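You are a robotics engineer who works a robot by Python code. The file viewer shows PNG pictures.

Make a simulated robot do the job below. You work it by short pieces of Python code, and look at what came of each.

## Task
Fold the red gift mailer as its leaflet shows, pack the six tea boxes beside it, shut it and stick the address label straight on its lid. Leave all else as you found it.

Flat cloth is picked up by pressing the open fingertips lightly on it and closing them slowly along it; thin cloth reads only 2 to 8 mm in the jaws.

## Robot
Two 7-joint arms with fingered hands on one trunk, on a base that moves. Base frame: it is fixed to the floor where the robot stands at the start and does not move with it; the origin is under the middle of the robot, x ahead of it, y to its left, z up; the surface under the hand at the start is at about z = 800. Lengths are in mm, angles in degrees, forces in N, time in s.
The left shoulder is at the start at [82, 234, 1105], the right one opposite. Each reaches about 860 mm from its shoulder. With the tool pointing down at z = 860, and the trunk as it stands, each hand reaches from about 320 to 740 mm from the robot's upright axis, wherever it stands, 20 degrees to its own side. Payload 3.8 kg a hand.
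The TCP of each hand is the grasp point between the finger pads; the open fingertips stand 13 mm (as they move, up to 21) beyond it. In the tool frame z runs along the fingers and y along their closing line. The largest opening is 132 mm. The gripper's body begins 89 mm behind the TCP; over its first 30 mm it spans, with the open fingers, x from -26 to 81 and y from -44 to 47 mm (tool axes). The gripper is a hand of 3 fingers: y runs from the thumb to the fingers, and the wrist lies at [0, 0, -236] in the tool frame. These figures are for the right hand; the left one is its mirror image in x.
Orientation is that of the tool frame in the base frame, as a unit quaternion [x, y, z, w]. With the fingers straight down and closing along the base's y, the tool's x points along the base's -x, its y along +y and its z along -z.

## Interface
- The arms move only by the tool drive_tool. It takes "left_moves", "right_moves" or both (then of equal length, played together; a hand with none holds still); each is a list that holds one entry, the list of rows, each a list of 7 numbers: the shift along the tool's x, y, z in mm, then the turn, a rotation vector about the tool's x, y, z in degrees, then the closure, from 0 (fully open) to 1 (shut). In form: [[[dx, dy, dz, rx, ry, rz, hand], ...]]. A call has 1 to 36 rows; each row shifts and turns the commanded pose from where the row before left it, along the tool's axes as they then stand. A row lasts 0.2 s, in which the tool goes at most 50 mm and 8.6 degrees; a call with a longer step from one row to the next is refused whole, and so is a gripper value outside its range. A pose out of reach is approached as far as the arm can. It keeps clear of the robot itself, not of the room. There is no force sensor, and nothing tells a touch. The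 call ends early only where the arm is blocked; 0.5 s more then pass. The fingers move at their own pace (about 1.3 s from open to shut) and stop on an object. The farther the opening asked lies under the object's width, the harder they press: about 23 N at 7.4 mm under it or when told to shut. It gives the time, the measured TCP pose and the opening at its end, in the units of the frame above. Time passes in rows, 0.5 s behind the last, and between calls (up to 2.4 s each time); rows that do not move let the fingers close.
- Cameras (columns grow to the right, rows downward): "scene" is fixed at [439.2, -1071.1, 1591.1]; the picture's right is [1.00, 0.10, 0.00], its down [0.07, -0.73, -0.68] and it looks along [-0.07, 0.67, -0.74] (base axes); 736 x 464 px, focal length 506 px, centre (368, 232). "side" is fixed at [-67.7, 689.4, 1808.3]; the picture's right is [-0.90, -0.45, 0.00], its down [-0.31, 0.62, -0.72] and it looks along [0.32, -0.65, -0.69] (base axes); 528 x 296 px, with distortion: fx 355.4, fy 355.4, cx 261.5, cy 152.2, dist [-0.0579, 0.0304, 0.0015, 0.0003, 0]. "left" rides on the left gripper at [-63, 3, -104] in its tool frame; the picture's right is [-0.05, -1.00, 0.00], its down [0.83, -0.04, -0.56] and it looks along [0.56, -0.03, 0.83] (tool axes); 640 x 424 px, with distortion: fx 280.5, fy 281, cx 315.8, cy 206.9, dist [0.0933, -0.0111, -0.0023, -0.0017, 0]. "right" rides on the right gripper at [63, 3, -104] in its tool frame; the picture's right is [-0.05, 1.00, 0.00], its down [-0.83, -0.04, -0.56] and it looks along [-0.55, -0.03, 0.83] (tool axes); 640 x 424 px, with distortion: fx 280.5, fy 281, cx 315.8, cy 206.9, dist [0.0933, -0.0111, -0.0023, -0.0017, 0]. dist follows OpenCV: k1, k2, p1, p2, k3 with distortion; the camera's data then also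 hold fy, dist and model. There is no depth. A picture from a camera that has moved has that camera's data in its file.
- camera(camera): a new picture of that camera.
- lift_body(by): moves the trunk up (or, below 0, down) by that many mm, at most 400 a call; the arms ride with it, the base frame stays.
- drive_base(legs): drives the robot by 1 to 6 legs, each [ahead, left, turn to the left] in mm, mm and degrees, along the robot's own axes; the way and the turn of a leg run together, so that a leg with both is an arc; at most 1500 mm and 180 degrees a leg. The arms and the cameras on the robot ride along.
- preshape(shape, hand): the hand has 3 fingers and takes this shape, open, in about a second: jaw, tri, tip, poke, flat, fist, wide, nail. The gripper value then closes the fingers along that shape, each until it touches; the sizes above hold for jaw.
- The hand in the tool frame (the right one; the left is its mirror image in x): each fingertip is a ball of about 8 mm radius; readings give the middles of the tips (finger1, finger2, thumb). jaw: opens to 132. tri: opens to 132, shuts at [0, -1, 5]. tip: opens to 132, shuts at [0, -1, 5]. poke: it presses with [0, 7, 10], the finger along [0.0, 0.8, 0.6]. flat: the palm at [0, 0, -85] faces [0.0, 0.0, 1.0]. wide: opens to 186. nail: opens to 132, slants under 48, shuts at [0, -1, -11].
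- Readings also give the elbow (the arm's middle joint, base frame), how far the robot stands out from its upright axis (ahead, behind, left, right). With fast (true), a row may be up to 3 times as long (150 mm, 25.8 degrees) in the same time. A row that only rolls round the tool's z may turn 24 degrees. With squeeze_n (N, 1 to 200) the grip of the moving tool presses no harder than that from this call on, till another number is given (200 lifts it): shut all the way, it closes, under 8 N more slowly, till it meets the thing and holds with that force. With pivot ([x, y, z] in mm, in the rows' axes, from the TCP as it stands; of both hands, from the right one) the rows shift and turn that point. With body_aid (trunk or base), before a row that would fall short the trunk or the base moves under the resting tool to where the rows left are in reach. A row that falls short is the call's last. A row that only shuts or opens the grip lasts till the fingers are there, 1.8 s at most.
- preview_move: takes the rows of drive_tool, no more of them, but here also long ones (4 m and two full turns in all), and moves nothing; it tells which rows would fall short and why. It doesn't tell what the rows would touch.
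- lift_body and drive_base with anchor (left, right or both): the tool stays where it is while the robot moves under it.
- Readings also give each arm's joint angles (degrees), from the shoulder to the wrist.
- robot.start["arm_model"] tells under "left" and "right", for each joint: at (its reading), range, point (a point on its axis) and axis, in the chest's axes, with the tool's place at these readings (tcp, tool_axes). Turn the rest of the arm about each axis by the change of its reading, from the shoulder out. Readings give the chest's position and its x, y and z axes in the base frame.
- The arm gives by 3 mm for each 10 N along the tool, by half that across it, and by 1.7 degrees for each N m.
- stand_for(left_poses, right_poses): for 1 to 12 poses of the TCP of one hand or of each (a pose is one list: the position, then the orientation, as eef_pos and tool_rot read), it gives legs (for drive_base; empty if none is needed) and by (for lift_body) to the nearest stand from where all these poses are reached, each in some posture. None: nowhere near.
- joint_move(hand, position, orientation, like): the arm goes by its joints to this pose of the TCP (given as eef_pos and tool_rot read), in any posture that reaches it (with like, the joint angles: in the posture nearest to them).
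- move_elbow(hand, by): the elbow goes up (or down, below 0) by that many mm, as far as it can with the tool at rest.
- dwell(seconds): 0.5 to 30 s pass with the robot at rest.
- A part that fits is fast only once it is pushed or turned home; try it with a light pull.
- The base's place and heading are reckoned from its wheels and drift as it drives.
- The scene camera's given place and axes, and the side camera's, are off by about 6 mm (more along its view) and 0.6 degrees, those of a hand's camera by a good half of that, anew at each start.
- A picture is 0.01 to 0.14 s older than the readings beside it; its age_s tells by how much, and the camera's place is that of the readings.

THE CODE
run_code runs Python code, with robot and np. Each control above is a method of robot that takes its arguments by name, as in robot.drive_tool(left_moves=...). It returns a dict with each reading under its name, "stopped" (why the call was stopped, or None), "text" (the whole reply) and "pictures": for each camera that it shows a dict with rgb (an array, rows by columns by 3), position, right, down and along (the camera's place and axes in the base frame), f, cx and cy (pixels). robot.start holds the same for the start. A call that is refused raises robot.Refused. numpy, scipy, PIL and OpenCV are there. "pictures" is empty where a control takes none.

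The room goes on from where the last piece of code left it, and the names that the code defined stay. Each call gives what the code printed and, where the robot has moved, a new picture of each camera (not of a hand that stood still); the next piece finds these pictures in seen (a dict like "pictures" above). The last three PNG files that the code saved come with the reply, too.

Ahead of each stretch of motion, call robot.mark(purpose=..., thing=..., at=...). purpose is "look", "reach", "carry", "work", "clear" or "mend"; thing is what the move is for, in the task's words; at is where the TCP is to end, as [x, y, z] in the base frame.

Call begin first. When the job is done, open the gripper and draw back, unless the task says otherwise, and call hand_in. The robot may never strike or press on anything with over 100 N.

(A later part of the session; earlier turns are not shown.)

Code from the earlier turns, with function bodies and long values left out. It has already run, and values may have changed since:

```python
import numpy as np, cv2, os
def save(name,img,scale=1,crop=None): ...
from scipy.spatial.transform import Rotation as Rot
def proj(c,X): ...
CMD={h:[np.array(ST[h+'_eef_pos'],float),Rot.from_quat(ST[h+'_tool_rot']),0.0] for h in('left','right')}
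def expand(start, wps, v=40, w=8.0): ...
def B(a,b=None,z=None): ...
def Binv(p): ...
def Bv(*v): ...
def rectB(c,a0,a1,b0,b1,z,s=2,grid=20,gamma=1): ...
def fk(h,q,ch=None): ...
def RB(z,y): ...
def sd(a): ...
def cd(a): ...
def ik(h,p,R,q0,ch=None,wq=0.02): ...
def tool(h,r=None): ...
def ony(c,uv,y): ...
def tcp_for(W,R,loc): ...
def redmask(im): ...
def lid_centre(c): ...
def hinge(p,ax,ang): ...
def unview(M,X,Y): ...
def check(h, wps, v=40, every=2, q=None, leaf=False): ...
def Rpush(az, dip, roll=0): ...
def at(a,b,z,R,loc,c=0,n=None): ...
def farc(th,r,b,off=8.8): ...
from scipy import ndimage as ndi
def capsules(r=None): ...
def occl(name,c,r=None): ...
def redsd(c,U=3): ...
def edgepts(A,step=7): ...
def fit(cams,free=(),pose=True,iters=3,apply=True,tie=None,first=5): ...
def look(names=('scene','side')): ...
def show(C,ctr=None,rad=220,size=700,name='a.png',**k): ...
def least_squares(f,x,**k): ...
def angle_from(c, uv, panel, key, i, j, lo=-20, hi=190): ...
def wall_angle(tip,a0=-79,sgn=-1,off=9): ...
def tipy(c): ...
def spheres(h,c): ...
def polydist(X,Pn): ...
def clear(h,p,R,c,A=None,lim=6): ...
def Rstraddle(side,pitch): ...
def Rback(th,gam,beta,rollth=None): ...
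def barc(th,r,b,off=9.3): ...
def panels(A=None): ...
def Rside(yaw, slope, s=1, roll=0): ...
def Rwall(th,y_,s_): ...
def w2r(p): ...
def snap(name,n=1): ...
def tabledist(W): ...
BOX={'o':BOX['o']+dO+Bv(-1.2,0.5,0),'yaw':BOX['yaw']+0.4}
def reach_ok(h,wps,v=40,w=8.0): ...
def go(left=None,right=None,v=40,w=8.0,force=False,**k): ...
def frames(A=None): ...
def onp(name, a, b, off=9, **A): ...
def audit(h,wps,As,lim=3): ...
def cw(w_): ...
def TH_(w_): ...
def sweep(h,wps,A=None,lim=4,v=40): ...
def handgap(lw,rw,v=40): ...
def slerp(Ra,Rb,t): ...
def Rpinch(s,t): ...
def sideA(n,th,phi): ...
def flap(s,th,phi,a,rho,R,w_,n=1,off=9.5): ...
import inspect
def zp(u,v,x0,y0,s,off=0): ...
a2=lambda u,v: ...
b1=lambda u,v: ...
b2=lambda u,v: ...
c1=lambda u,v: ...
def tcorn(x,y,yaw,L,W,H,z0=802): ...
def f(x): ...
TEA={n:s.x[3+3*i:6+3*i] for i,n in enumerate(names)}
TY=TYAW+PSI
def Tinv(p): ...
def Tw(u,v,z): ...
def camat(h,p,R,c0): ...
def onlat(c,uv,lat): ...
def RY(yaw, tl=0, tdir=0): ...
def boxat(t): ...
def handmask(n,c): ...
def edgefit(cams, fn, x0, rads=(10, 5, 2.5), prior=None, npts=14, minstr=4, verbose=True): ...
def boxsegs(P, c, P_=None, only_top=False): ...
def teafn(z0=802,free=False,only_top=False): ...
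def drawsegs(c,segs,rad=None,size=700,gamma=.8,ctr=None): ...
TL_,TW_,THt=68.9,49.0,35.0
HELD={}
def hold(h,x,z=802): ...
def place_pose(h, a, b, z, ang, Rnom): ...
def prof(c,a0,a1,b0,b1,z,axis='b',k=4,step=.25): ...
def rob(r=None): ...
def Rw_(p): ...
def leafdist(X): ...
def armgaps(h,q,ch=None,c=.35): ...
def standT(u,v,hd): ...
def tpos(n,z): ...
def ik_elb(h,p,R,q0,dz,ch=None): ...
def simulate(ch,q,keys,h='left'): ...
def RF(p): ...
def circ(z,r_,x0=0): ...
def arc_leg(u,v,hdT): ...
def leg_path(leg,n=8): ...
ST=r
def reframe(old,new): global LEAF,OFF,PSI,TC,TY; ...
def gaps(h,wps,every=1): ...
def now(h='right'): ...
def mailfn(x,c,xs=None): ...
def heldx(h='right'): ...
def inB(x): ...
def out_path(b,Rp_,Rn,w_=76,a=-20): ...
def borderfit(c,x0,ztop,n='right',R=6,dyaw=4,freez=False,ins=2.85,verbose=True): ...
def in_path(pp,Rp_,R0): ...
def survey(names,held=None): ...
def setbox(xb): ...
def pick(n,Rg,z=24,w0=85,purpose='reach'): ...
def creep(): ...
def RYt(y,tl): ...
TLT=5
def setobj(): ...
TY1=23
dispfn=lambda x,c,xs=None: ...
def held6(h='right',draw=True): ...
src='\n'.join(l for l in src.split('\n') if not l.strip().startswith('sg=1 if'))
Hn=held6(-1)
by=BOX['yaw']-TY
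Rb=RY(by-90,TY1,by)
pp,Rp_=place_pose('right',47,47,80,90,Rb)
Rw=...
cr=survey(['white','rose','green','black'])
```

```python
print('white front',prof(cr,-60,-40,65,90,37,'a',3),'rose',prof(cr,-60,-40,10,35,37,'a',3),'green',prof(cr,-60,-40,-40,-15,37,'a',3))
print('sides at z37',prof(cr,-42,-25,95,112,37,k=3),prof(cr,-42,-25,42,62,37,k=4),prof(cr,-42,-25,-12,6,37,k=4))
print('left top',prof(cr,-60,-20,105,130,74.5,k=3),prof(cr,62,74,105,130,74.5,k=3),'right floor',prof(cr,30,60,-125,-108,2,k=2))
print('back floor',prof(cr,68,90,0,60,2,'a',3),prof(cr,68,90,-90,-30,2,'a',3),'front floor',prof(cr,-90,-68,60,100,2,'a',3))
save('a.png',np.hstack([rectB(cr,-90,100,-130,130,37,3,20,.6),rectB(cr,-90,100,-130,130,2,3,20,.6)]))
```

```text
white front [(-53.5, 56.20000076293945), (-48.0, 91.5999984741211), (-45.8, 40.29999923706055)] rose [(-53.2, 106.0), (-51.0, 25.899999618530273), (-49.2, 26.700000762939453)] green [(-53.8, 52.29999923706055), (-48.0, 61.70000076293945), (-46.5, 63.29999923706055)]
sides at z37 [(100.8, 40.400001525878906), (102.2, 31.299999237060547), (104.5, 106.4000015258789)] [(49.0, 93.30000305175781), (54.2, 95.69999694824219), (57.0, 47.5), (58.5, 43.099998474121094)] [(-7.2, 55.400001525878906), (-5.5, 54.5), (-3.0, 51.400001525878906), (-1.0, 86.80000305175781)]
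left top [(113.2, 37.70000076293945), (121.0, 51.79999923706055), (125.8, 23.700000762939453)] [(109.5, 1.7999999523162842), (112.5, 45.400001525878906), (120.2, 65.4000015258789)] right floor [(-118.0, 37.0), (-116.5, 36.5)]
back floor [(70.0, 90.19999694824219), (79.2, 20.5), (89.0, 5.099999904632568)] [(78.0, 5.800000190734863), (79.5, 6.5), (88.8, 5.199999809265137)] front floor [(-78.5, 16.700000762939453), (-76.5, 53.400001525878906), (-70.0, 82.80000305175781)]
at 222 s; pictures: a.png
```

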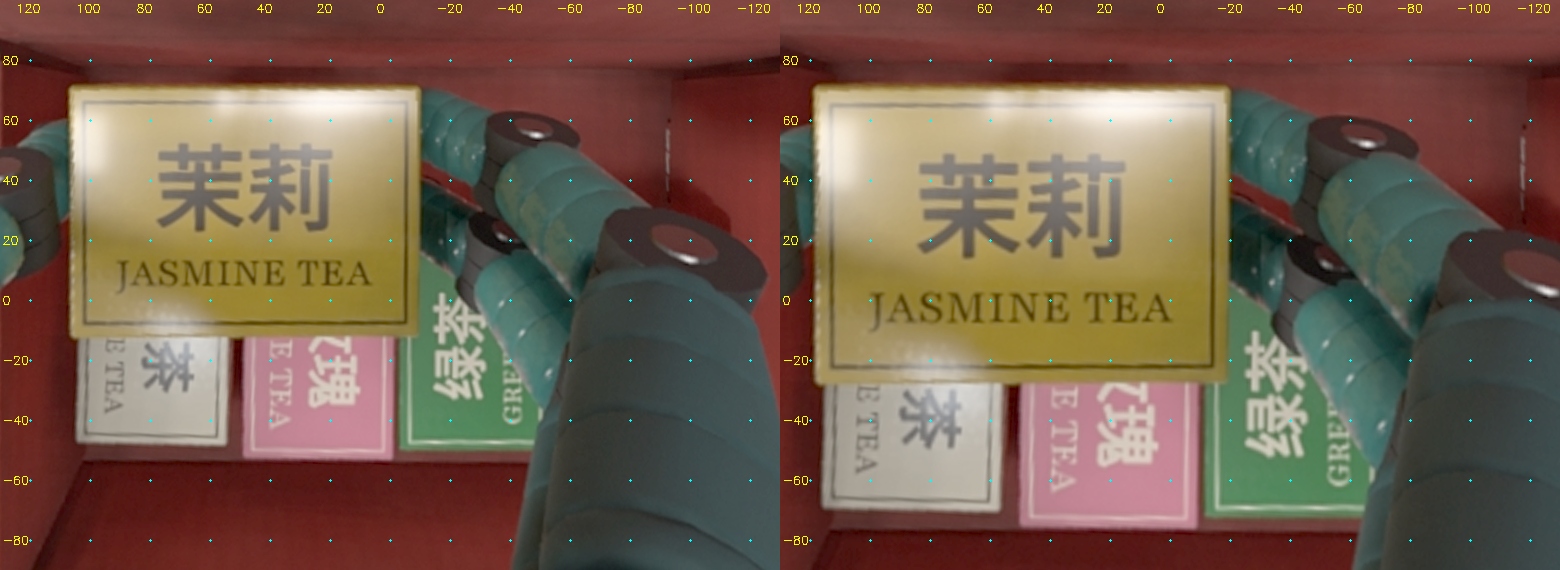

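```python
TEA['white']=np.r_[B(-13.5,79.7,0)[:2],BOX['yaw'],1]; TEA['rose']=np.r_[survey.x['rose'],1]; TEA['green']=np.r_[survey.x['green'],1]; TEA['black']=np.r_[B(-12.5,-80.3,0)[:2],BOX['yaw'],1]
BOX['o']=B(1.3,-3,0); BOX['yaw']-=0.2; setobj(); print({n:inB(t) for n,t in TEA.items() if len(t)>3})
pp,Rp_=place_pose('right',49,45,2,90,Rb)
Rw=[(pp+[0,0,48],Rp_,None,1),(pp+[0,0,28],Rp_,None,1),(pp+[0,0,8],Rp_,None,1),(pp,Rp_,None,1)]
print(clear('right',pp,Rp_,cw(73),lim=9))
r=go(right=Rw)
print('err',tool('right')[0]-CMD['right'][0])
H2=held6(-1,draw=False)
if abs((tool('right')[0]-CMD['right'][0])[2])<3.5 and np.linalg.norm(H2[0]-HELD['right'][0])<3:
    robot.mark(purpose='clear',thing='yellow tea box',at=[float(v) for v in B(40,44,100)])
    r=go(right=[(pp,Rp_,cw(74),1),(pp,Rp_,cw(74),1)])
    TEA['yellow']=np.r_[B(49,45,0)[:2],BOX['yaw']+90,1]; setobj()
    cr=survey(['white','rose','yellow'])
```

```text
{'rose': array([-19.8,  26.8,  -0.4]), 'white': array([-15.1,  82.6,   0.2]), 'green': array([-16.9, -25.2,   0. ]), 'black': array([-13.5, -77.3,   0.2])}
{'base': 'f2tip 5', 'back': 'f1tip 7', 'lid': 'cam 4', 'table': 'f2tip 7', 'rose': 'f2m 6', 'green': 'f2m 3'}
right pos [428.8  19.7 828.1] err [1.  0.7 1.7] rot err [ 0.2 -0.2  0.4] w 63.0 J [105.9, 9.8, -109.3, 81.2, -99.1, 67.3, 39.5] elb [392.3, -208.0, 1209.2]
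t 223.7 stopped None
err [1.00733787 0.70434819 1.72765101]
held6 d [-0.7  0.1 -0.4  0.4 -0.2 -0.4] n 50 med 0.2 sg -1 foot in tool [-13.2  -0.3  19.1] up in tool [ 0.398  0.003 -0.917]
right pos [428.6  19.6 828. ] err [0.8 0.6 1.6] rot err [ 0.3 -0.2  0.3] w 73.8 J [105.9, 9.8, -109.3, 81.3, -99.2, 67.2, 39.6] elb [392.3, -208.0, 1209.2]
t 225.0 stopped None
white [-15.5  83.   -0.6]
rose [-20.3  27.5  -0.6]
yellow [53.4 45.7 90.3]
fit [369.7 -17.8  -6.5] d [-0.5  1.3  0.3] n 43 med 0.5
at 225 s; pictures: scene, right, side, a.png
```

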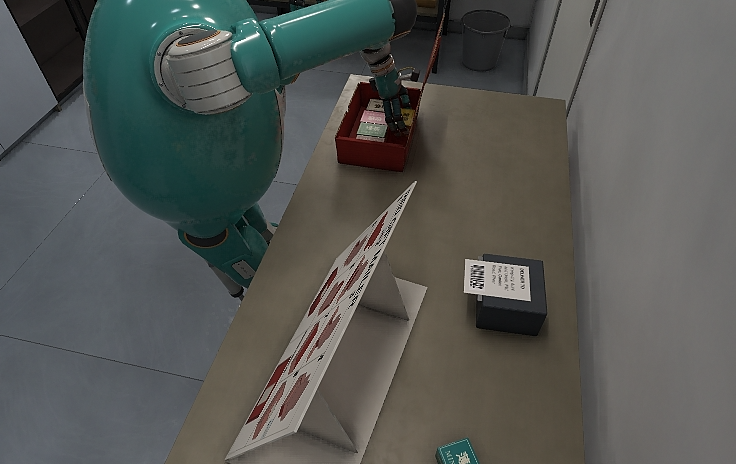

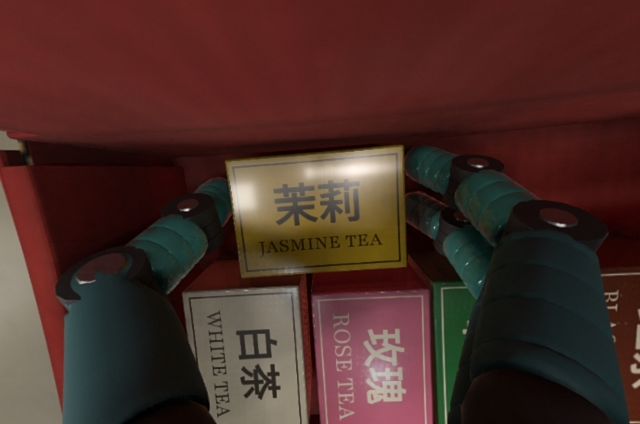

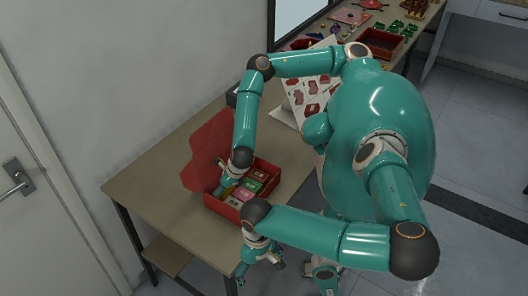

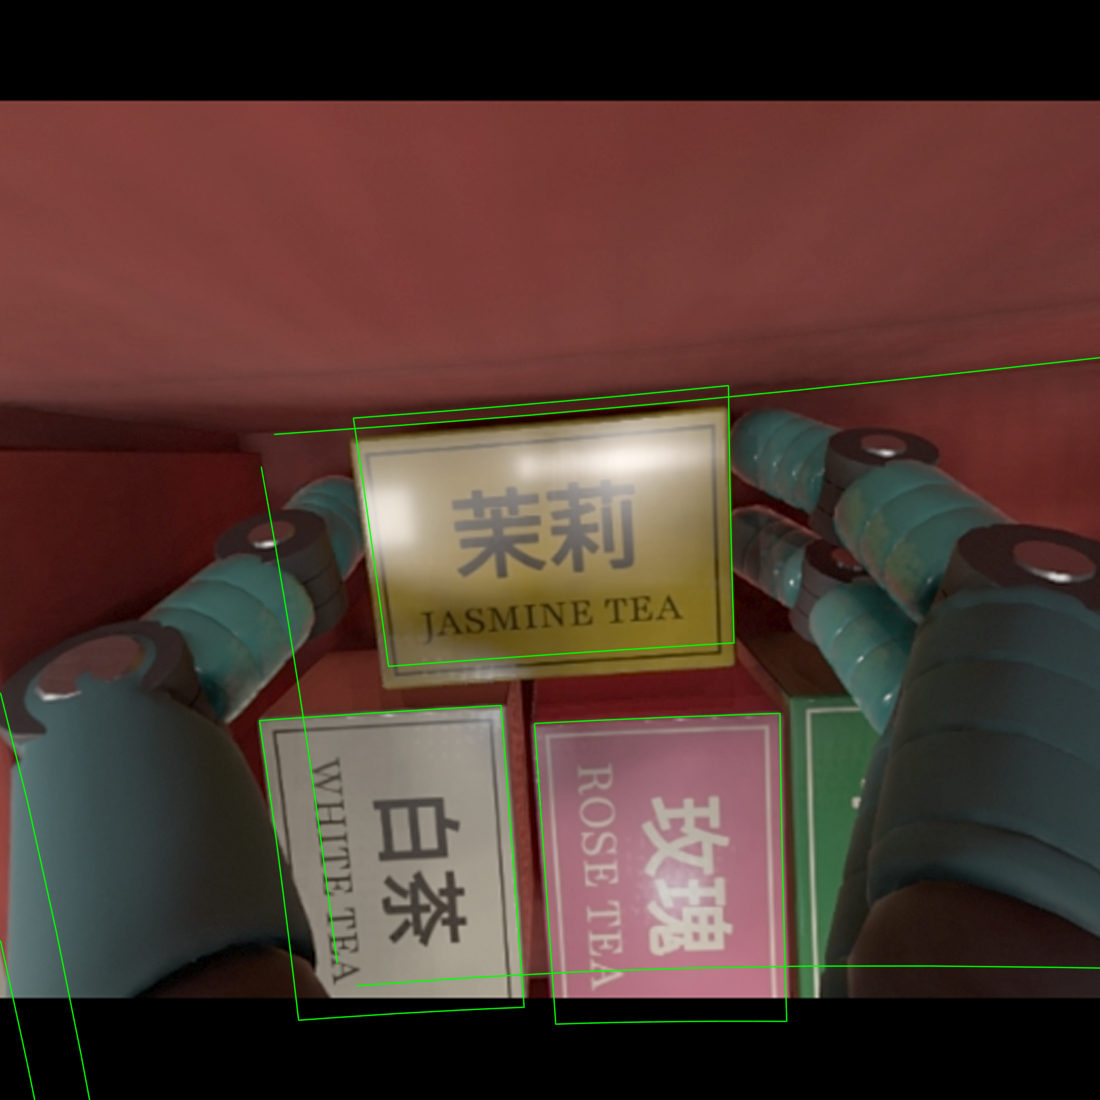

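```python
R0=CMD['right'][1]; t=Binv(CMD['right'][0]); ym=TEA['mint'][2]-TY
Rw=[(B(t[0]-1,t[1],52),R0,cw(75),1),(B(t[0]-14,t[1]-4,98),R0,cw(75),1),(B(5,-20,112),RY(-77,13),cw(76),2),(B(-12,-110,112),RY(-66,4),cw(78),2),(Tw(160,-495,112),RY(-60),cw(80),2),(Tw(232,-572,112),RY(-58),cw(82),3),(Tw(400,-615,124),RY(-58),cw(84),4),(Tw(460,-760,126),RY(-58),cw(86),4),(Tw(460,-930,120),RYt(-59,TLT),cw(86),4),(tpos('mint',95),RYt(ym,TLT),cw(86),3)]
assert gaps('right',Rw)>2; sweep('right',Rw,lim=10)
robot.mark(purpose='reach',thing='mint tea box',at=[float(v) for v in tpos('mint',19)])
r=go(right=Rw); now()
cr=snap('right',3); x=borderfit(cr,TEA['mint'],837); xz=borderfit(cr,x,837,R=1,dyaw=0,freez=True)
save('a.png',drawsegs(cr,teafn()(x,cr)))
```

```text
{'armleaf': (83, 27), 'handleaf': (77, 12), 'armlid': (73, 0), 'handlid': (10, 0)} end [  74.   99. -117.   49.  -45.   67. -137.] elb [ 198. -933.  440.]
right 0 {'back': 'f1tip 9', 'lid': 'cam 9', 'yellow': 'f2tip 4'}
right pos [ 555.4 -817.9  896.5] err [ 1.8  1.4 -0.5] rot err [-0.  -0.1  0.2] w 85.3 J [74.0, 97.8, -117.7, 49.0, -44.3, 67.2, -137.6] elb [334.7, -671.4, 1239.2]
t 231.3 stopped None
gaps now {'armleaf': 83, 'handleaf': 159, 'armlid': 359, 'handlid': 561} elb [ 201. -932.  437.]
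border [ 555.3 -820.1  -66.9] d [ 1.7 -0.7 -0. ] score 5.19
border [ 5.551e+02 -8.201e+02 -6.690e+01 -3.000e-01] d [-0.2 -0.  -0. ] score 5.21
at 231 s; pictures: scene, right, side, a.png
```

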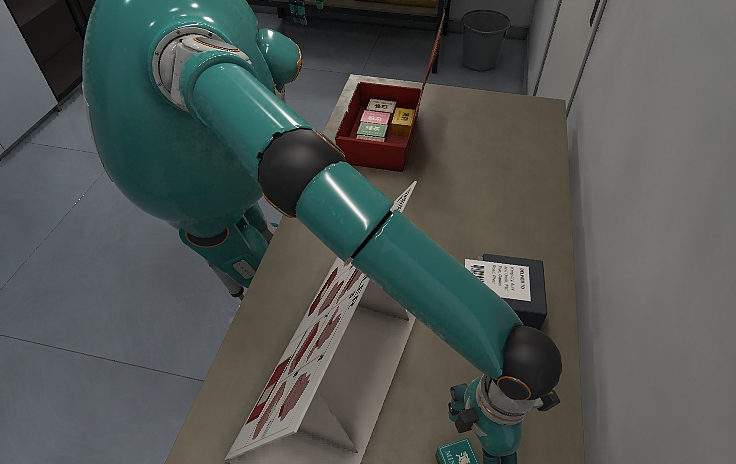

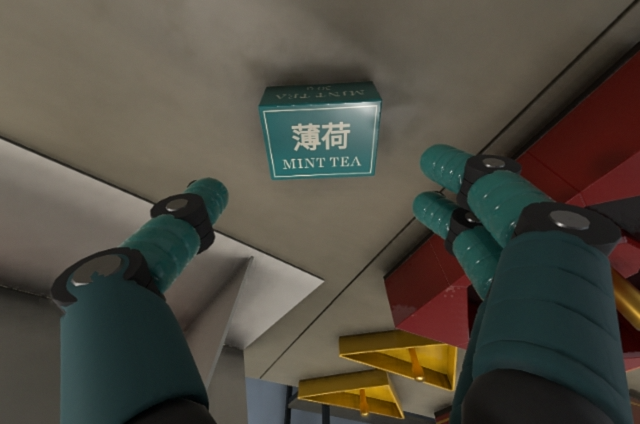

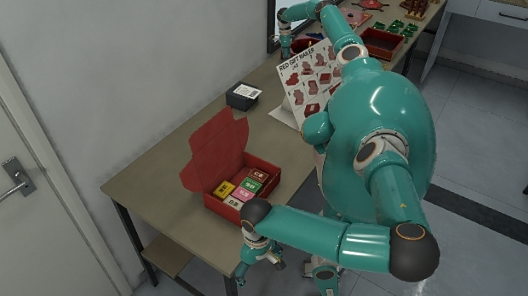

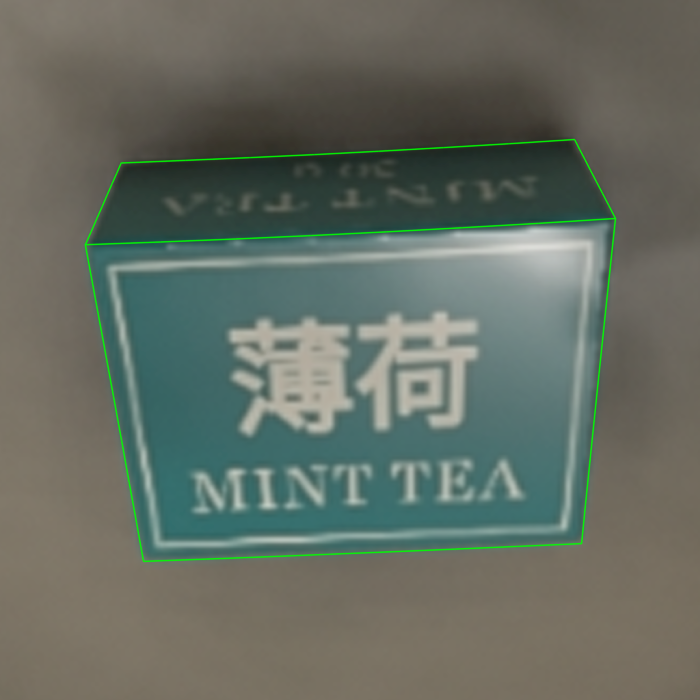

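```python
TEA['mint']=x; setobj(); Rg=RYt(x[2]-TY,TLT)
r=pick('mint',Rg,z=19.5)
p0=CMD['right'][0]
robot.mark(purpose='carry',thing='mint tea box',at=[float(v) for v in B(49,-47,21)])
r=go(right=[(p0+[0,0,20],Rg,None,1),(p0+[2,6,60],Rg,None,1),(Tw(445,-1020,105),Rg,None,1)])
HELD['right']=held6(1)
by=BOX['yaw']-TY
pp,Rp_=place_pose('right',46,-47,82,90,RYt(90+by,TLT))
Rw=[(Tw(462,-920,122),RYt(-52,TLT),None,3),(Tw(462,-770,126),RYt(-38,TLT),None,4),(Tw(405,-625,122),RYt(-15,TLT),None,4),(Tw(245,-570,108),RYt(15,TLT),None,4),(Tw(165,-490,116),RYt(42,TLT),None,4),(B(12,-105,116),RYt(68,TLT),None,4),(pp,Rp_,None,3)]
gaps('right',Rw); sweep('right',Rw,lim=15); print(clear('right',pp-[0,0,80]+Bv(3,0,0),Rp_,cw(74),lim=12))
```

```text
{'armleaf': (33, 2), 'handleaf': (162, 0), 'armlid': (357, 2), 'handlid': (566, 0)} end [  60.   89. -116.   41.  -33.   61. -143.] elb [ 220. -918.  390.]
right pos [ 554.7 -821.2  820. ] err [ 0.3 -0.4 -1.5] rot err [-0.1  0.   0.2] w 62.9 J [59.7, 88.6, -115.2, 41.2, -33.4, 61.0, -142.6] elb [355.4, -658.6, 1191.3]
t 233.8 stopped None
gaps now {'armleaf': 33, 'handleaf': 165, 'armlid': 357, 'handlid': 568} elb [ 220. -917.  389.]
border [ 554.  -820.9  -66.8] d [-1.3 -0.8  0.1] score 5.78
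in hand [ 1.  -0.6 18. ] [[12.4, 39.1, 5.0], [-12.6, 39.1, 5.6], [-0.4, -42.3, 4.2]]
right pos [ 567.4 -788.3  904.9] err [ 1.8  0.5 -2.1] rot err [-0.1  0.   0.1] w 62.8 J [77.7, 99.4, -114.3, 55.1, -51.8, 68.1, -130.0] elb [329.5, -670.4, 1251.7]
t 234.9 stopped None
held6 d [-1.  -1.2  0.9 -0.2  0.1 -0.1] n 72 med 0.15 sg 1 foot in tool [-0.6 -0.  17.3] up in tool [-0.084  0.004 -0.996]
{'armleaf': (87, 12), 'handleaf': (86, 12), 'armlid': (49, 25), 'handlid': (21, 25)} end [ 103.   36.  -97.  104.  -89.   69. -152.] elb [ 276. -586.  450.]
{'base': 'f1tip 3', 'back': 'f2tip 11', 'lid': 'block 9', 'pR': 'thp 10', 'iR': 'thp 8', 'table': 'f1tip 5', 'rose': 'f1m 8', 'green': 'f1m 5', 'yellow': 'f2m 0'}
at 235 s; pictures: scene, right, side, a.png
```

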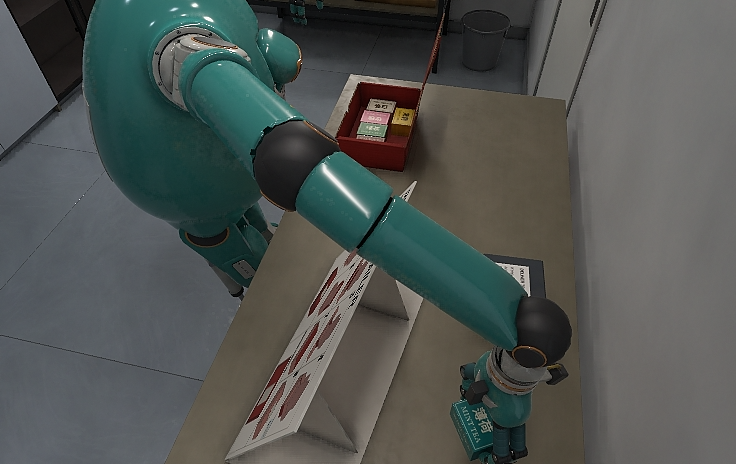

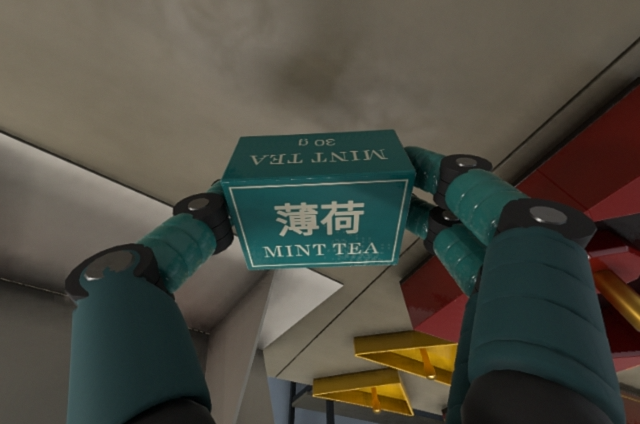

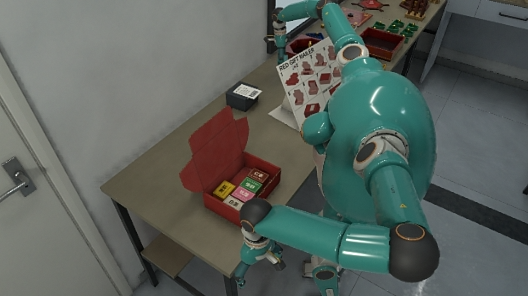

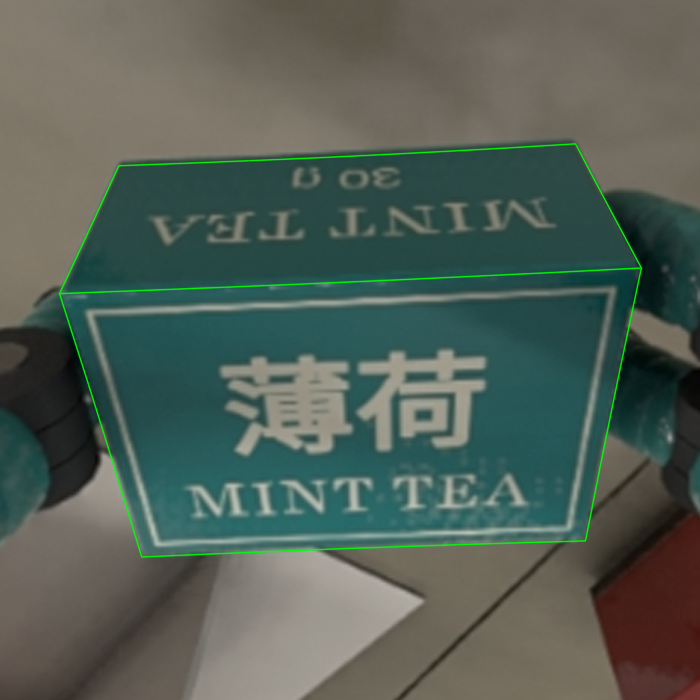

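```python
pp,Rp_=place_pose('right',46,-49,82,90,RYt(90+by,TLT)); Rw[-1]=(pp,Rp_,None,3); Rw.append((pp+Bv(2,0,-34),Rp_,None,1))
assert gaps('right',Rw)>8
r=go(right=Rw); now()
HELD['right']=held6(1,draw=False); xh,zh=heldx(); print('held',inB(xh),zh-802)
cr=snap('right',3)
print('green back',prof(cr,10,30,-45,-10,37,'a',3),'black back',prof(cr,10,30,-95,-60,37,'a',3),'yellow right',prof(cr,30,70,0,20,37,k=3),'back floor',prof(cr,68,90,-110,-95,2,'a',3),'right top',prof(cr,0,30,-130,-108,74.5,k=3))
save('a.png',np.hstack([rectB(cr,-30,100,-130,90,37,3.6,20,.6),rectB(cr,-30,100,-130,90,zh-802,3.6,20,.6)]))
```

```text
{'armleaf': (87, 12), 'handleaf': (86, 12), 'armlid': (30, 26), 'handlid': (16, 26)} end [ 100.   34.  -99.  103.  -92.   66. -151.] elb [ 277. -582.  430.]
right pos [411.9 -71.9 867.2] err [1.8 1.3 0.1] rot err [ 0.5  0.1 -0.2] w 62.7 J [104.0, 34.3, -102.7, 103.0, -90.2, 63.0, -151.3] elb [449.5, -328.7, 1245.2]
t 240.8 stopped None
gaps now {'armleaf': 156, 'handleaf': 310, 'armlid': 31, 'handlid': 15} elb [ 273. -578.  443.]
held6 d [ 0.6 -1.5 -2.   0.   0.3 -0.1] n 72 med 0.12 sg 1 foot in tool [-1.2 -1.6 19.3] up in tool [-0.085  0.009 -0.996]
held [ 50.4 -49.   89.7] 46.01123581989998
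green back [(13.0, 76.30000305175781), (14.2, 83.19999694824219), (16.2, 63.099998474121094)] black back [(16.2, 78.0), (17.8, 82.69999694824219), (29.0, 24.100000381469727)] yellow right [(2.8, 13.699999809265137), (11.8, 27.600000381469727), (14.0, 35.20000076293945)] back floor [(77.5, 20.899999618530273), (80.5, 82.9000015258789), (82.5, 81.0999984741211)] right top [(-121.0, 42.29999923706055), (-115.8, 3.799999952316284), (-113.5, 18.899999618530273)]
at 241 s; pictures: scene, right, side, a.png
```

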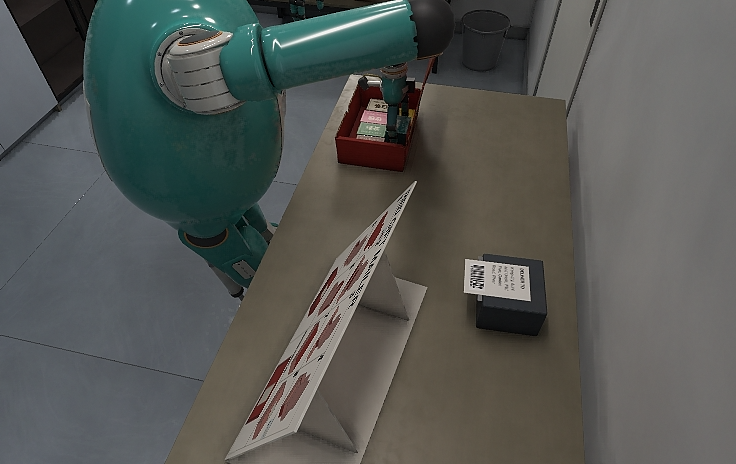

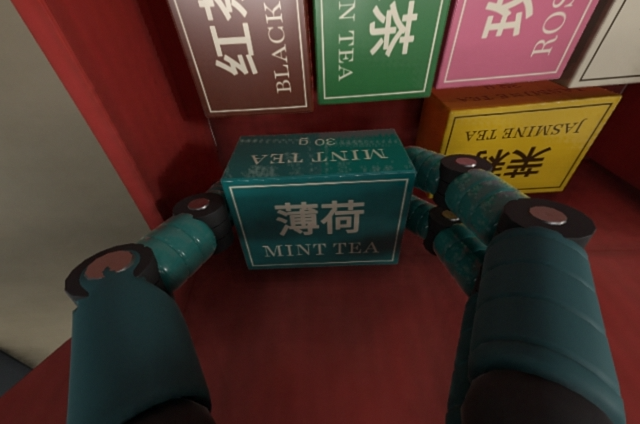

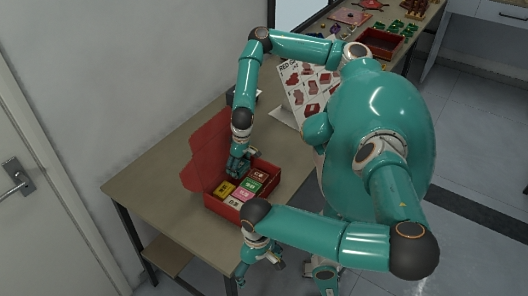

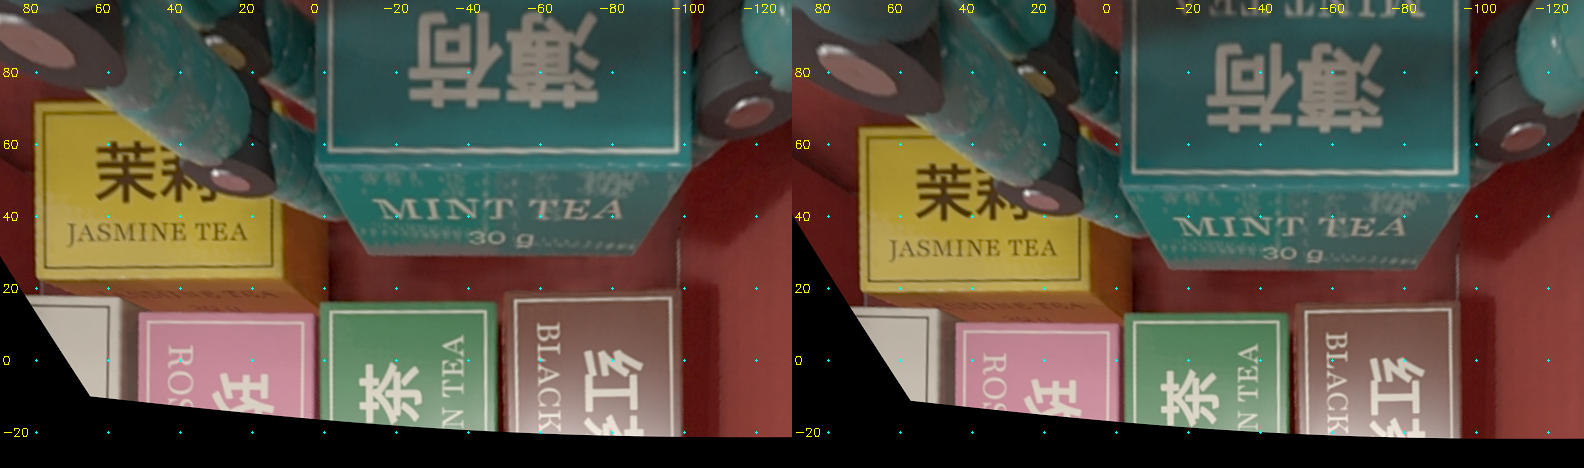

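```python
p0=CMD['right'][0]; dz=zh-804
pp=p0+Bv(-2.3,1,-dz-.5)
r=go(right=[(pp+[0,0,26],Rp_,None,1),(pp+[0,0,7],Rp_,None,1),(pp,Rp_,None,1)])
H2=held6(1,draw=False); print(Binv(tool('right')[0]))
if abs((tool('right')[0]-CMD['right'][0])[2])<3.5 and np.linalg.norm(H2[0]-HELD['right'][0])<3.5:
    robot.mark(purpose='clear',thing='mint tea box',at=[float(v) for v in B(40,-48,100)])
    r=go(right=[(pp,Rp_,cw(74),1),(pp,Rp_,cw(74),1),(pp+Bv(0,0,30),Rp_,cw(74),1),(pp+Bv(-10,0,75),Rp_,cw(76),1)])
    TEA['mint']=np.r_[B(49,-49,0)[:2],BOX['yaw']+90,1]; setobj()
```

```text
right pos [407.  -71.7 824.1] err [-0.9  0.2  1.5] rot err [ 0.2  0.2 -0.2] w 62.7 J [99.8, 30.8, -104.9, 99.9, -94.4, 60.6, -149.8] elb [453.5, -319.2, 1214.3]
t 241.7 stopped None
held6 d [ 2.5  1.3 -1.9  0.1 -0.1 -0. ] n 72 med 0.14 sg 1 foot in tool [-3.3  0.  21.4] up in tool [-0.086  0.008 -0.996]
[ 42.72487435 -47.88334469  22.1       ]
right pos [398.6 -71.6 898.4] err [ 0.6 -0.9  0.8] rot err [-0.2  0.1 -0.1] w 76.0 J [106.6, 35.1, -100.0, 105.7, -87.8, 66.3, -149.7] elb [448.2, -328.6, 1261.4]
t 243.6 stopped None
at 244 s; pictures: scene, right, side
```

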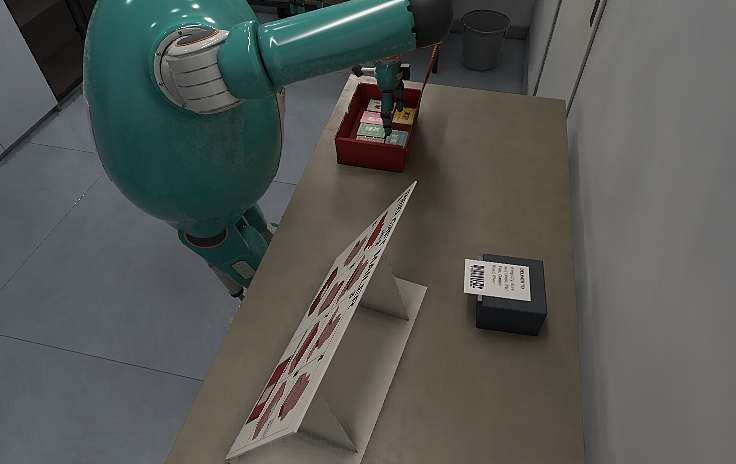

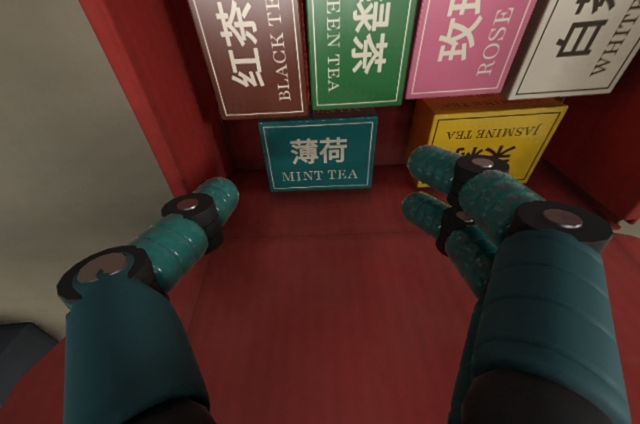

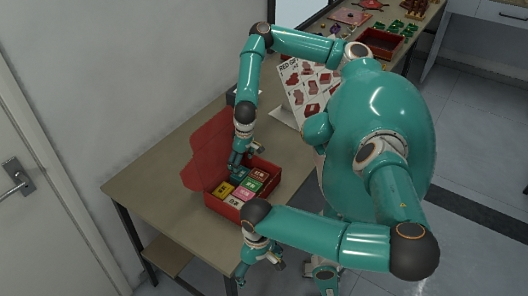

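```python
def lidpt(l,b,d,**A): return (frames(A)['lid']@[151.5+l,b,1+d,1])[:3]
def tuckpose(tau,pitch,rho=40,w_=0,n=1,b=0,off=0,**A):
    F=frames({**A,'tuck':tau})['tuck']; P=(F@[307+rho,b,1+off,1])[:3]
    R=RB([cd(pitch),0,-sd(pitch)],[sd(pitch),0,cd(pitch)])
    return (tcp_for(B(P),R,[0,0,4.5]),R,cw(w_),n)
def wingpose(s,th,lead,w_=0,n=1,l=108,rho=33,gam=45,back=0,**A):
    k='dL' if s>0 else 'dR'; P=(frames({**A,k:th})[k]@[151.5+l,s*(112+rho),1,1])[:3]
    M=frames({**A,k:th+lead})[k][:3,:3]; R=RB(M@[-cd(gam),-s*sd(gam),0],M@[0,0,-1])
    return (tcp_for(B(P),R,[0,0,4.5+back]),R,cw(w_),n)
def simkeys(h,ch,q,wps,names=None):
    p,R=wps[0][0],wps[0][1]
    for i,w_ in enumerate(wps):
        em=0
        for pi,Ri,_ in expand((p,R,0),[(w_[0],w_[1],0)],60,15): q,e=ik(h,pi,Ri,q,ch); em=max(em,e)
        p,R=w_[0],w_[1]; f=fk(h,q,ch)
        print(h[0],i,q.round().astype(int),'e',round(em,1),'elb',Tinv(f[2][3]).round().astype(int),'wr',Tinv(f[2][5]).round().astype(int),'leaf',int(armgaps(h,q,ch)['armleaf']))
    return q
al=lambda a:dict(back=90,lid=90-a)
st=(-335,-281,0); ch,mv,M=standT(*st)
TP=[tuckpose(0,64,w_=36,rho=90),tuckpose(0,62),tuckpose(25,38),tuckpose(52,14),tuckpose(80,4),tuckpose(100,0)]
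WP=lambda s:[wingpose(s,0,20,40,back=50),wingpose(s,0,20),wingpose(s,30,18),wingpose(s,60,8),wingpose(s,97,-4),wingpose(s,97,-4,**al(60)),wingpose(s,97,-4,**al(45)),wingpose(s,97,-4,**al(30))]
simkeys('right',ch,np.array(ST['right_joint angles']),[(mv(CMD['right'][0]),M*CMD['right'][1])]+TP+WP(-1))
simkeys('left',ch,np.array(ST['left_joint angles']),[(mv(CMD['left'][0]),M*CMD['left'][1])]+WP(1))
for a in(81,45,30,26):
    w_=wingpose(-1,97,-4,**al(a)); print(a,clear('right',*w_[:3],{**al(a),'tuck':60,'dR':97,'dL':97},lim=14))
```

```text
r 0 [ 107   35 -100  106  -88   66 -150] e 0.0 elb [   9 -556  459] wr [  45 -289  331] leaf 320
r 1 [ 121   32  -94   68  -83   73 -119] e 0.0 elb [ -13 -517  536] wr [ 170 -280  533] leaf 395
r 2 [ 118   33  -97   77  -89   67 -111] e 0.0 elb [  -7 -528  522] wr [ 155 -280  479] leaf 378
r 3 [ 119   37 -101  102 -125   68  -76] e 0.0 elb [ -11 -548  526] wr [  61 -281  414] leaf 375
r 4 [ 114   31 -109  112 -157   88  -53] e 0.0 elb [   4 -525  488] wr [   1 -281  315] leaf 352
r 5 [ 115   23 -119  111 -164   96  -41] e 0.0 elb [   6 -482  477] wr [ -16 -281  257] leaf 367
r 6 [ 116   17 -126  109 -164   99  -34] e 0.0 elb [   3 -453  470] wr [ -18 -281  226] leaf 382
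r 7 [  91   65  -85   73  -40   59 -145] e 0.1 elb [ -60 -721  431] wr [ 218 -618  394] leaf 131
r 8 [  89   60  -86   72  -41   54 -144] e 0.0 elb [ -44 -704  413] wr [ 225 -585  357] leaf 128
r 9 [ 109   66 -112   99  -67   24  -88] e 0.0 elb [ -68 -709  496] wr [ 141 -535  370] leaf 213
r 10 [ 112   63 -111  109 -111   35  -26] e 0.0 elb [ -59 -690  510] wr [  97 -473  376] leaf 284
r 11 [ 115   50 -108  109 -116   59    7] e 0.0 elb [ -26 -623  516] wr [  81 -380  379] leaf 336
r 12 [ 111   29 -124  144 -160  114   64] e 0.1 elb [  11 -524  462] wr [-152 -378  258] leaf 335
r 13 [ 119  -14 -147  132 -132  115  111] e 5.5 elb [ -57 -308  417] wr [-187 -371  156] leaf 448
r 14 [ 113  -23 -147  118 -119  115  112] e 52.8 elb [ -82 -282  372] wr [-197 -327   99] leaf 471
l 0 [ 46 111 -47 124 -77  72  76] e 0.0 elb [-286  267  487] wr [-24 148 403] leaf 828
l 1 [ 122   54 -147   76   24   50  172] e 17.3 elb [-47  93 536] wr [206  68 379] leaf 750
l 2 [ 119   48 -147   74   28   47  172] e 9.6 elb [-27  66 521] wr [215  30 349] leaf 708
l 3 [ 130   53 -147  102   48    8  172] e 16.7 elb [-59  75 572] wr [125 -25 359] leaf 669
l 4 [ 124   58 -127  110   68  -26  164] e 0.1 elb [-59  99 552] wr [ 95 -88 377] leaf 620
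l 5 [ 85  49 -69 108  52 -85 172] e 0.0 elb [-16 102 380] wr [  80 -182  379] leaf 539
l 6 [  52   37  -73  144  -22 -114  172] e 0.0 elb [-84  97 195] wr [-153 -186  259] leaf 599
l 7 [ 31  35 -78 133 -58 -97 172] e 0.0 elb [-181  111  123] wr [-188 -187  151] leaf 584
l 8 [ -7  16 -48 120 -90 -50 172] e 30.8 elb [-395   31   66] wr [-195 -190   79] leaf 571
81 {'tuck': 'f1tip 13'}
45 {}
30 {}
26 {}
at 244 s; pictures: none, as the robot has not moved
```

```python
def wingpose(s,th,lead,w_=0,n=1,l=108,rho=33,gam=45,ret=0,**A):
    k='dL' if s>0 else 'dR'; P=(frames({**A,k:th})[k]@[151.5+l,s*(112+rho),1,1])[:3]
    M=frames({**A,k:th+lead})[k][:3,:3]; R=RB(M@[-cd(gam),-s*sd(gam),0],M@[0,0,-1])
    return (tcp_for(B(P),R,[0,0,4.5+ret]),R,cw(w_),n)
for st in[(-335,-281,0)]:
    ch,mv,M=standT(*st)
    TP=[tuckpose(0,72,w_=36,rho=85),tuckpose(0,72),tuckpose(25,54),tuckpose(52,30),tuckpose(80,20),tuckpose(100,16)]
    WP=lambda s:[wingpose(s,0,20,40,ret=50),wingpose(s,0,20),wingpose(s,30,18),wingpose(s,60,6),wingpose(s,97,-8),wingpose(s,97,-8,**al(75)),wingpose(s,97,-8,**al(60)),wingpose(s,97,-8,**al(45)),wingpose(s,97,-8,gam=38,**al(30))]
    p,R=mv(CMD['right'][0]),M*CMD['right'][1]; q=ik_elb('right',p,R,ST['right_joint angles'],-130,ch)
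    simkeys('right',ch,q,[(p,R)]+TP+WP(-1))
    p,R=mv(CMD['left'][0]),M*CMD['left'][1]; q=np.array(ST['left_joint angles'])
    simkeys('left',ch,q,[(p,R),(Tw(100,0,230),RY(100)),(Tw(180,-60,240),RY(30))]+WP(1))
```

```text
r 0 [  81   33  -70  105 -105   94 -153] e 0.0 elb [   4 -585  329] wr [  45 -289  331] leaf 253
r 1 [ 105   24  -59   56 -106   96 -129] e 0.0 elb [  12 -495  453] wr [ 201 -280  540] leaf 345
r 2 [ 100   25  -60   62 -108   94 -125] e 0.0 elb [  16 -510  426] wr [ 194 -280  496] leaf 322
r 3 [  95   33  -63   90 -123   90 -107] e 0.0 elb [  14 -559  409] wr [ 110 -281  460] leaf 291
r 4 [  90   35  -72  109 -153   92  -89] e 0.0 elb [  11 -580  378] wr [  26 -281  377] leaf 271
r 5 [  93   34  -85  113 -164   94  -76] e 0.0 elb [  12 -573  386] wr [  -2 -281  322] leaf 277
r 6 [ 101   32  -99  113 -164   93  -62] e 0.0 elb [  14 -549  424] wr [  -9 -281  293] leaf 302
r 7 [  80   63  -65   72  -54   66 -138] e 0.0 elb [ -61 -726  390] wr [ 218 -618  394] leaf 131
r 8 [  79   58  -66   72  -57   61 -137] e 0.0 elb [ -47 -708  371] wr [ 225 -585  357] leaf 128
r 9 [ 83  67 -75  99 -87  43 -80] e 0.0 elb [ -74 -740  409] wr [ 141 -535  370] leaf 213
r 10 [  86   65  -76  109 -113   53  -40] e 0.0 elb [ -62 -727  413] wr [ 100 -478  376] leaf 268
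r 11 [  90   53  -77  110 -124   75   -9] e 0.0 elb [ -23 -670  411] wr [  81 -392  379] leaf 288
r 12 [  84   53  -89  130 -164   87   15] e 0.0 elb [ -28 -679  374] wr [ -32 -392  290] leaf 277
r 13 [ 119   20 -142  129 -164   96   75] e 0.1 elb [   1 -472  490] wr [ -79 -393  213] leaf 382
r 14 [ 108    9 -147  121 -164  115   82] e 7.2 elb [   7 -433  409] wr [-102 -388  134] leaf 368
r 15 [ 103    6 -147  114 -163  115   81] e 36.6 elb [   5 -426  379] wr [ -97 -376  102] leaf 361
l 0 [ 46 111 -47 124 -77  72  76] e 0.0 elb [-286  267  487] wr [-24 148 403] leaf 828
l 1 [ 73  71 -46 107 -86 104 -28] e 0.0 elb [-101  209  394] wr [100   0 466] leaf 722
l 2 [  84   55  -52   86  -92  106 -102] e 0.0 elb [-33 133 395] wr [180 -60 476] leaf 652
l 3 [  66   53  -33   74  -78   81 -129] e 0.0 elb [-58 154 315] wr [214  58 394] leaf 742
l 4 [  65   48  -35   73  -81   76 -129] e 0.0 elb [-50 135 297] wr [221  25 357] leaf 703
l 5 [  59   54  -36   99 -105   68  -82] e 0.0 elb [-77 167 291] wr [138 -26 370] leaf 668
l 6 [  61   51  -39  109 -124   77  -53] e 0.0 elb [-66 151 286] wr [ 97 -83 376] leaf 624
l 7 [  67   40  -45  109 -139   96  -26] e 0.0 elb [-30  91 283] wr [  79 -170  379] leaf 550
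l 8 [  83   51  -87  130 -164   89   15] e 0.1 elb [-26 119 366] wr [ -34 -170  290] leaf 567
l 9 [ 117   22 -140  129 -164   98   72] e 0.1 elb [  5 -73 483] wr [ -80 -171  213] leaf 564
l 10 [ 109    7 -147  121 -162  115   83] e 6.3 elb [   4 -134  410] wr [-103 -174  133] leaf 548
l 11 [ 105    3 -147  114 -157  115   84] e 35.6 elb [  -1 -149  381] wr [-101 -193  102] leaf 524
at 244 s; pictures: none, as the robot has not moved
```

```python
st=(-345,-281,0); ch,mv,M=standT(*st)
p,R=mv(CMD['left'][0]),M*CMD['left'][1]; q=np.array(ST['left_joint angles'])
W_=WP(1)
q=simkeys('left',ch,q,[(p,R),(Tw(100,0,230),RY(100)),(Tw(180,-60,240),RY(30))]+W_[:2])
q=ik_elb('left',W_[1][0],W_[1][1],q,-150,ch)
q=simkeys('left',ch,q,W_[1:6])
qa=simkeys('left',ch,q,W_[5:])
q=ik_elb('left',W_[5][0],W_[5][1],q,-120,ch)
q=simkeys('left',ch,q,W_[5:])
```

```text
l 0 [ 46 111 -47 124 -77  72  76] e 0.0 elb [-296  267  487] wr [-34 148 403] leaf 834
l 1 [ 74  70 -47 105 -86 104 -29] e 0.0 elb [-105  205  394] wr [100   0 466] leaf 722
l 2 [  84   54  -52   83  -92  106 -104] e 0.0 elb [-39 127 396] wr [180 -60 476] leaf 652
l 3 [  67   51  -34   70  -78   81 -131] e 0.0 elb [-61 146 319] wr [214  58 394] leaf 742
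l 4 [  66   47  -36   69  -81   77 -131] e 0.0 elb [-54 127 300] wr [221  25 357] leaf 703
l 0 [  62   14   19   69 -134  111 -141] e 0.0 elb [-42  -6 219] wr [221  25 357] leaf 686
l 1 [  52    6   16   96 -151  109 -115] e 0.0 elb [-80 -40 166] wr [138 -26 370] leaf 653
l 2 [  49    4    6  106 -164  109  -95] e 0.0 elb [-95 -51 150] wr [ 97 -83 376] leaf 624
l 3 [  54   17  -20  106 -164  109  -52] e 0.0 elb [-68   3 184] wr [  79 -170  379] leaf 550
l 4 [  82   51  -85  128 -164   88   13] e 0.1 elb [-37 120 361] wr [ -34 -170  290] leaf 567
l 0 [  82   51  -86  128 -164   88   13] e 0.0 elb [-37 120 362] wr [ -34 -170  290] leaf 567
l 1 [ 118   22 -140  128 -164   96   72] e 0.1 elb [ -6 -75 486] wr [ -80 -171  213] leaf 564
l 2 [ 108    9 -147  119 -164  115   81] e 1.8 elb [  -3 -125  406] wr [-105 -172  129] leaf 550
l 3 [ 103    6 -147  112 -163  115   80] e 31.1 elb [  -5 -131  375] wr [-101 -185   97] leaf 531
l 0 [  82   51  -86  128 -164   88   13] e 0.0 elb [-37 120 362] wr [ -34 -170  290] leaf 567
l 1 [ 118   22 -140  128 -164   96   72] e 0.1 elb [ -6 -75 486] wr [ -80 -171  213] leaf 564
l 2 [ 108    9 -147  119 -164  115   81] e 1.8 elb [  -3 -125  406] wr [-105 -172  129] leaf 550
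l 3 [ 103    6 -147  112 -163  115   80] e 31.1 elb [  -5 -131  375] wr [-101 -185   97] leaf 531
at 244 s; pictures: none, as the robot has not moved
```

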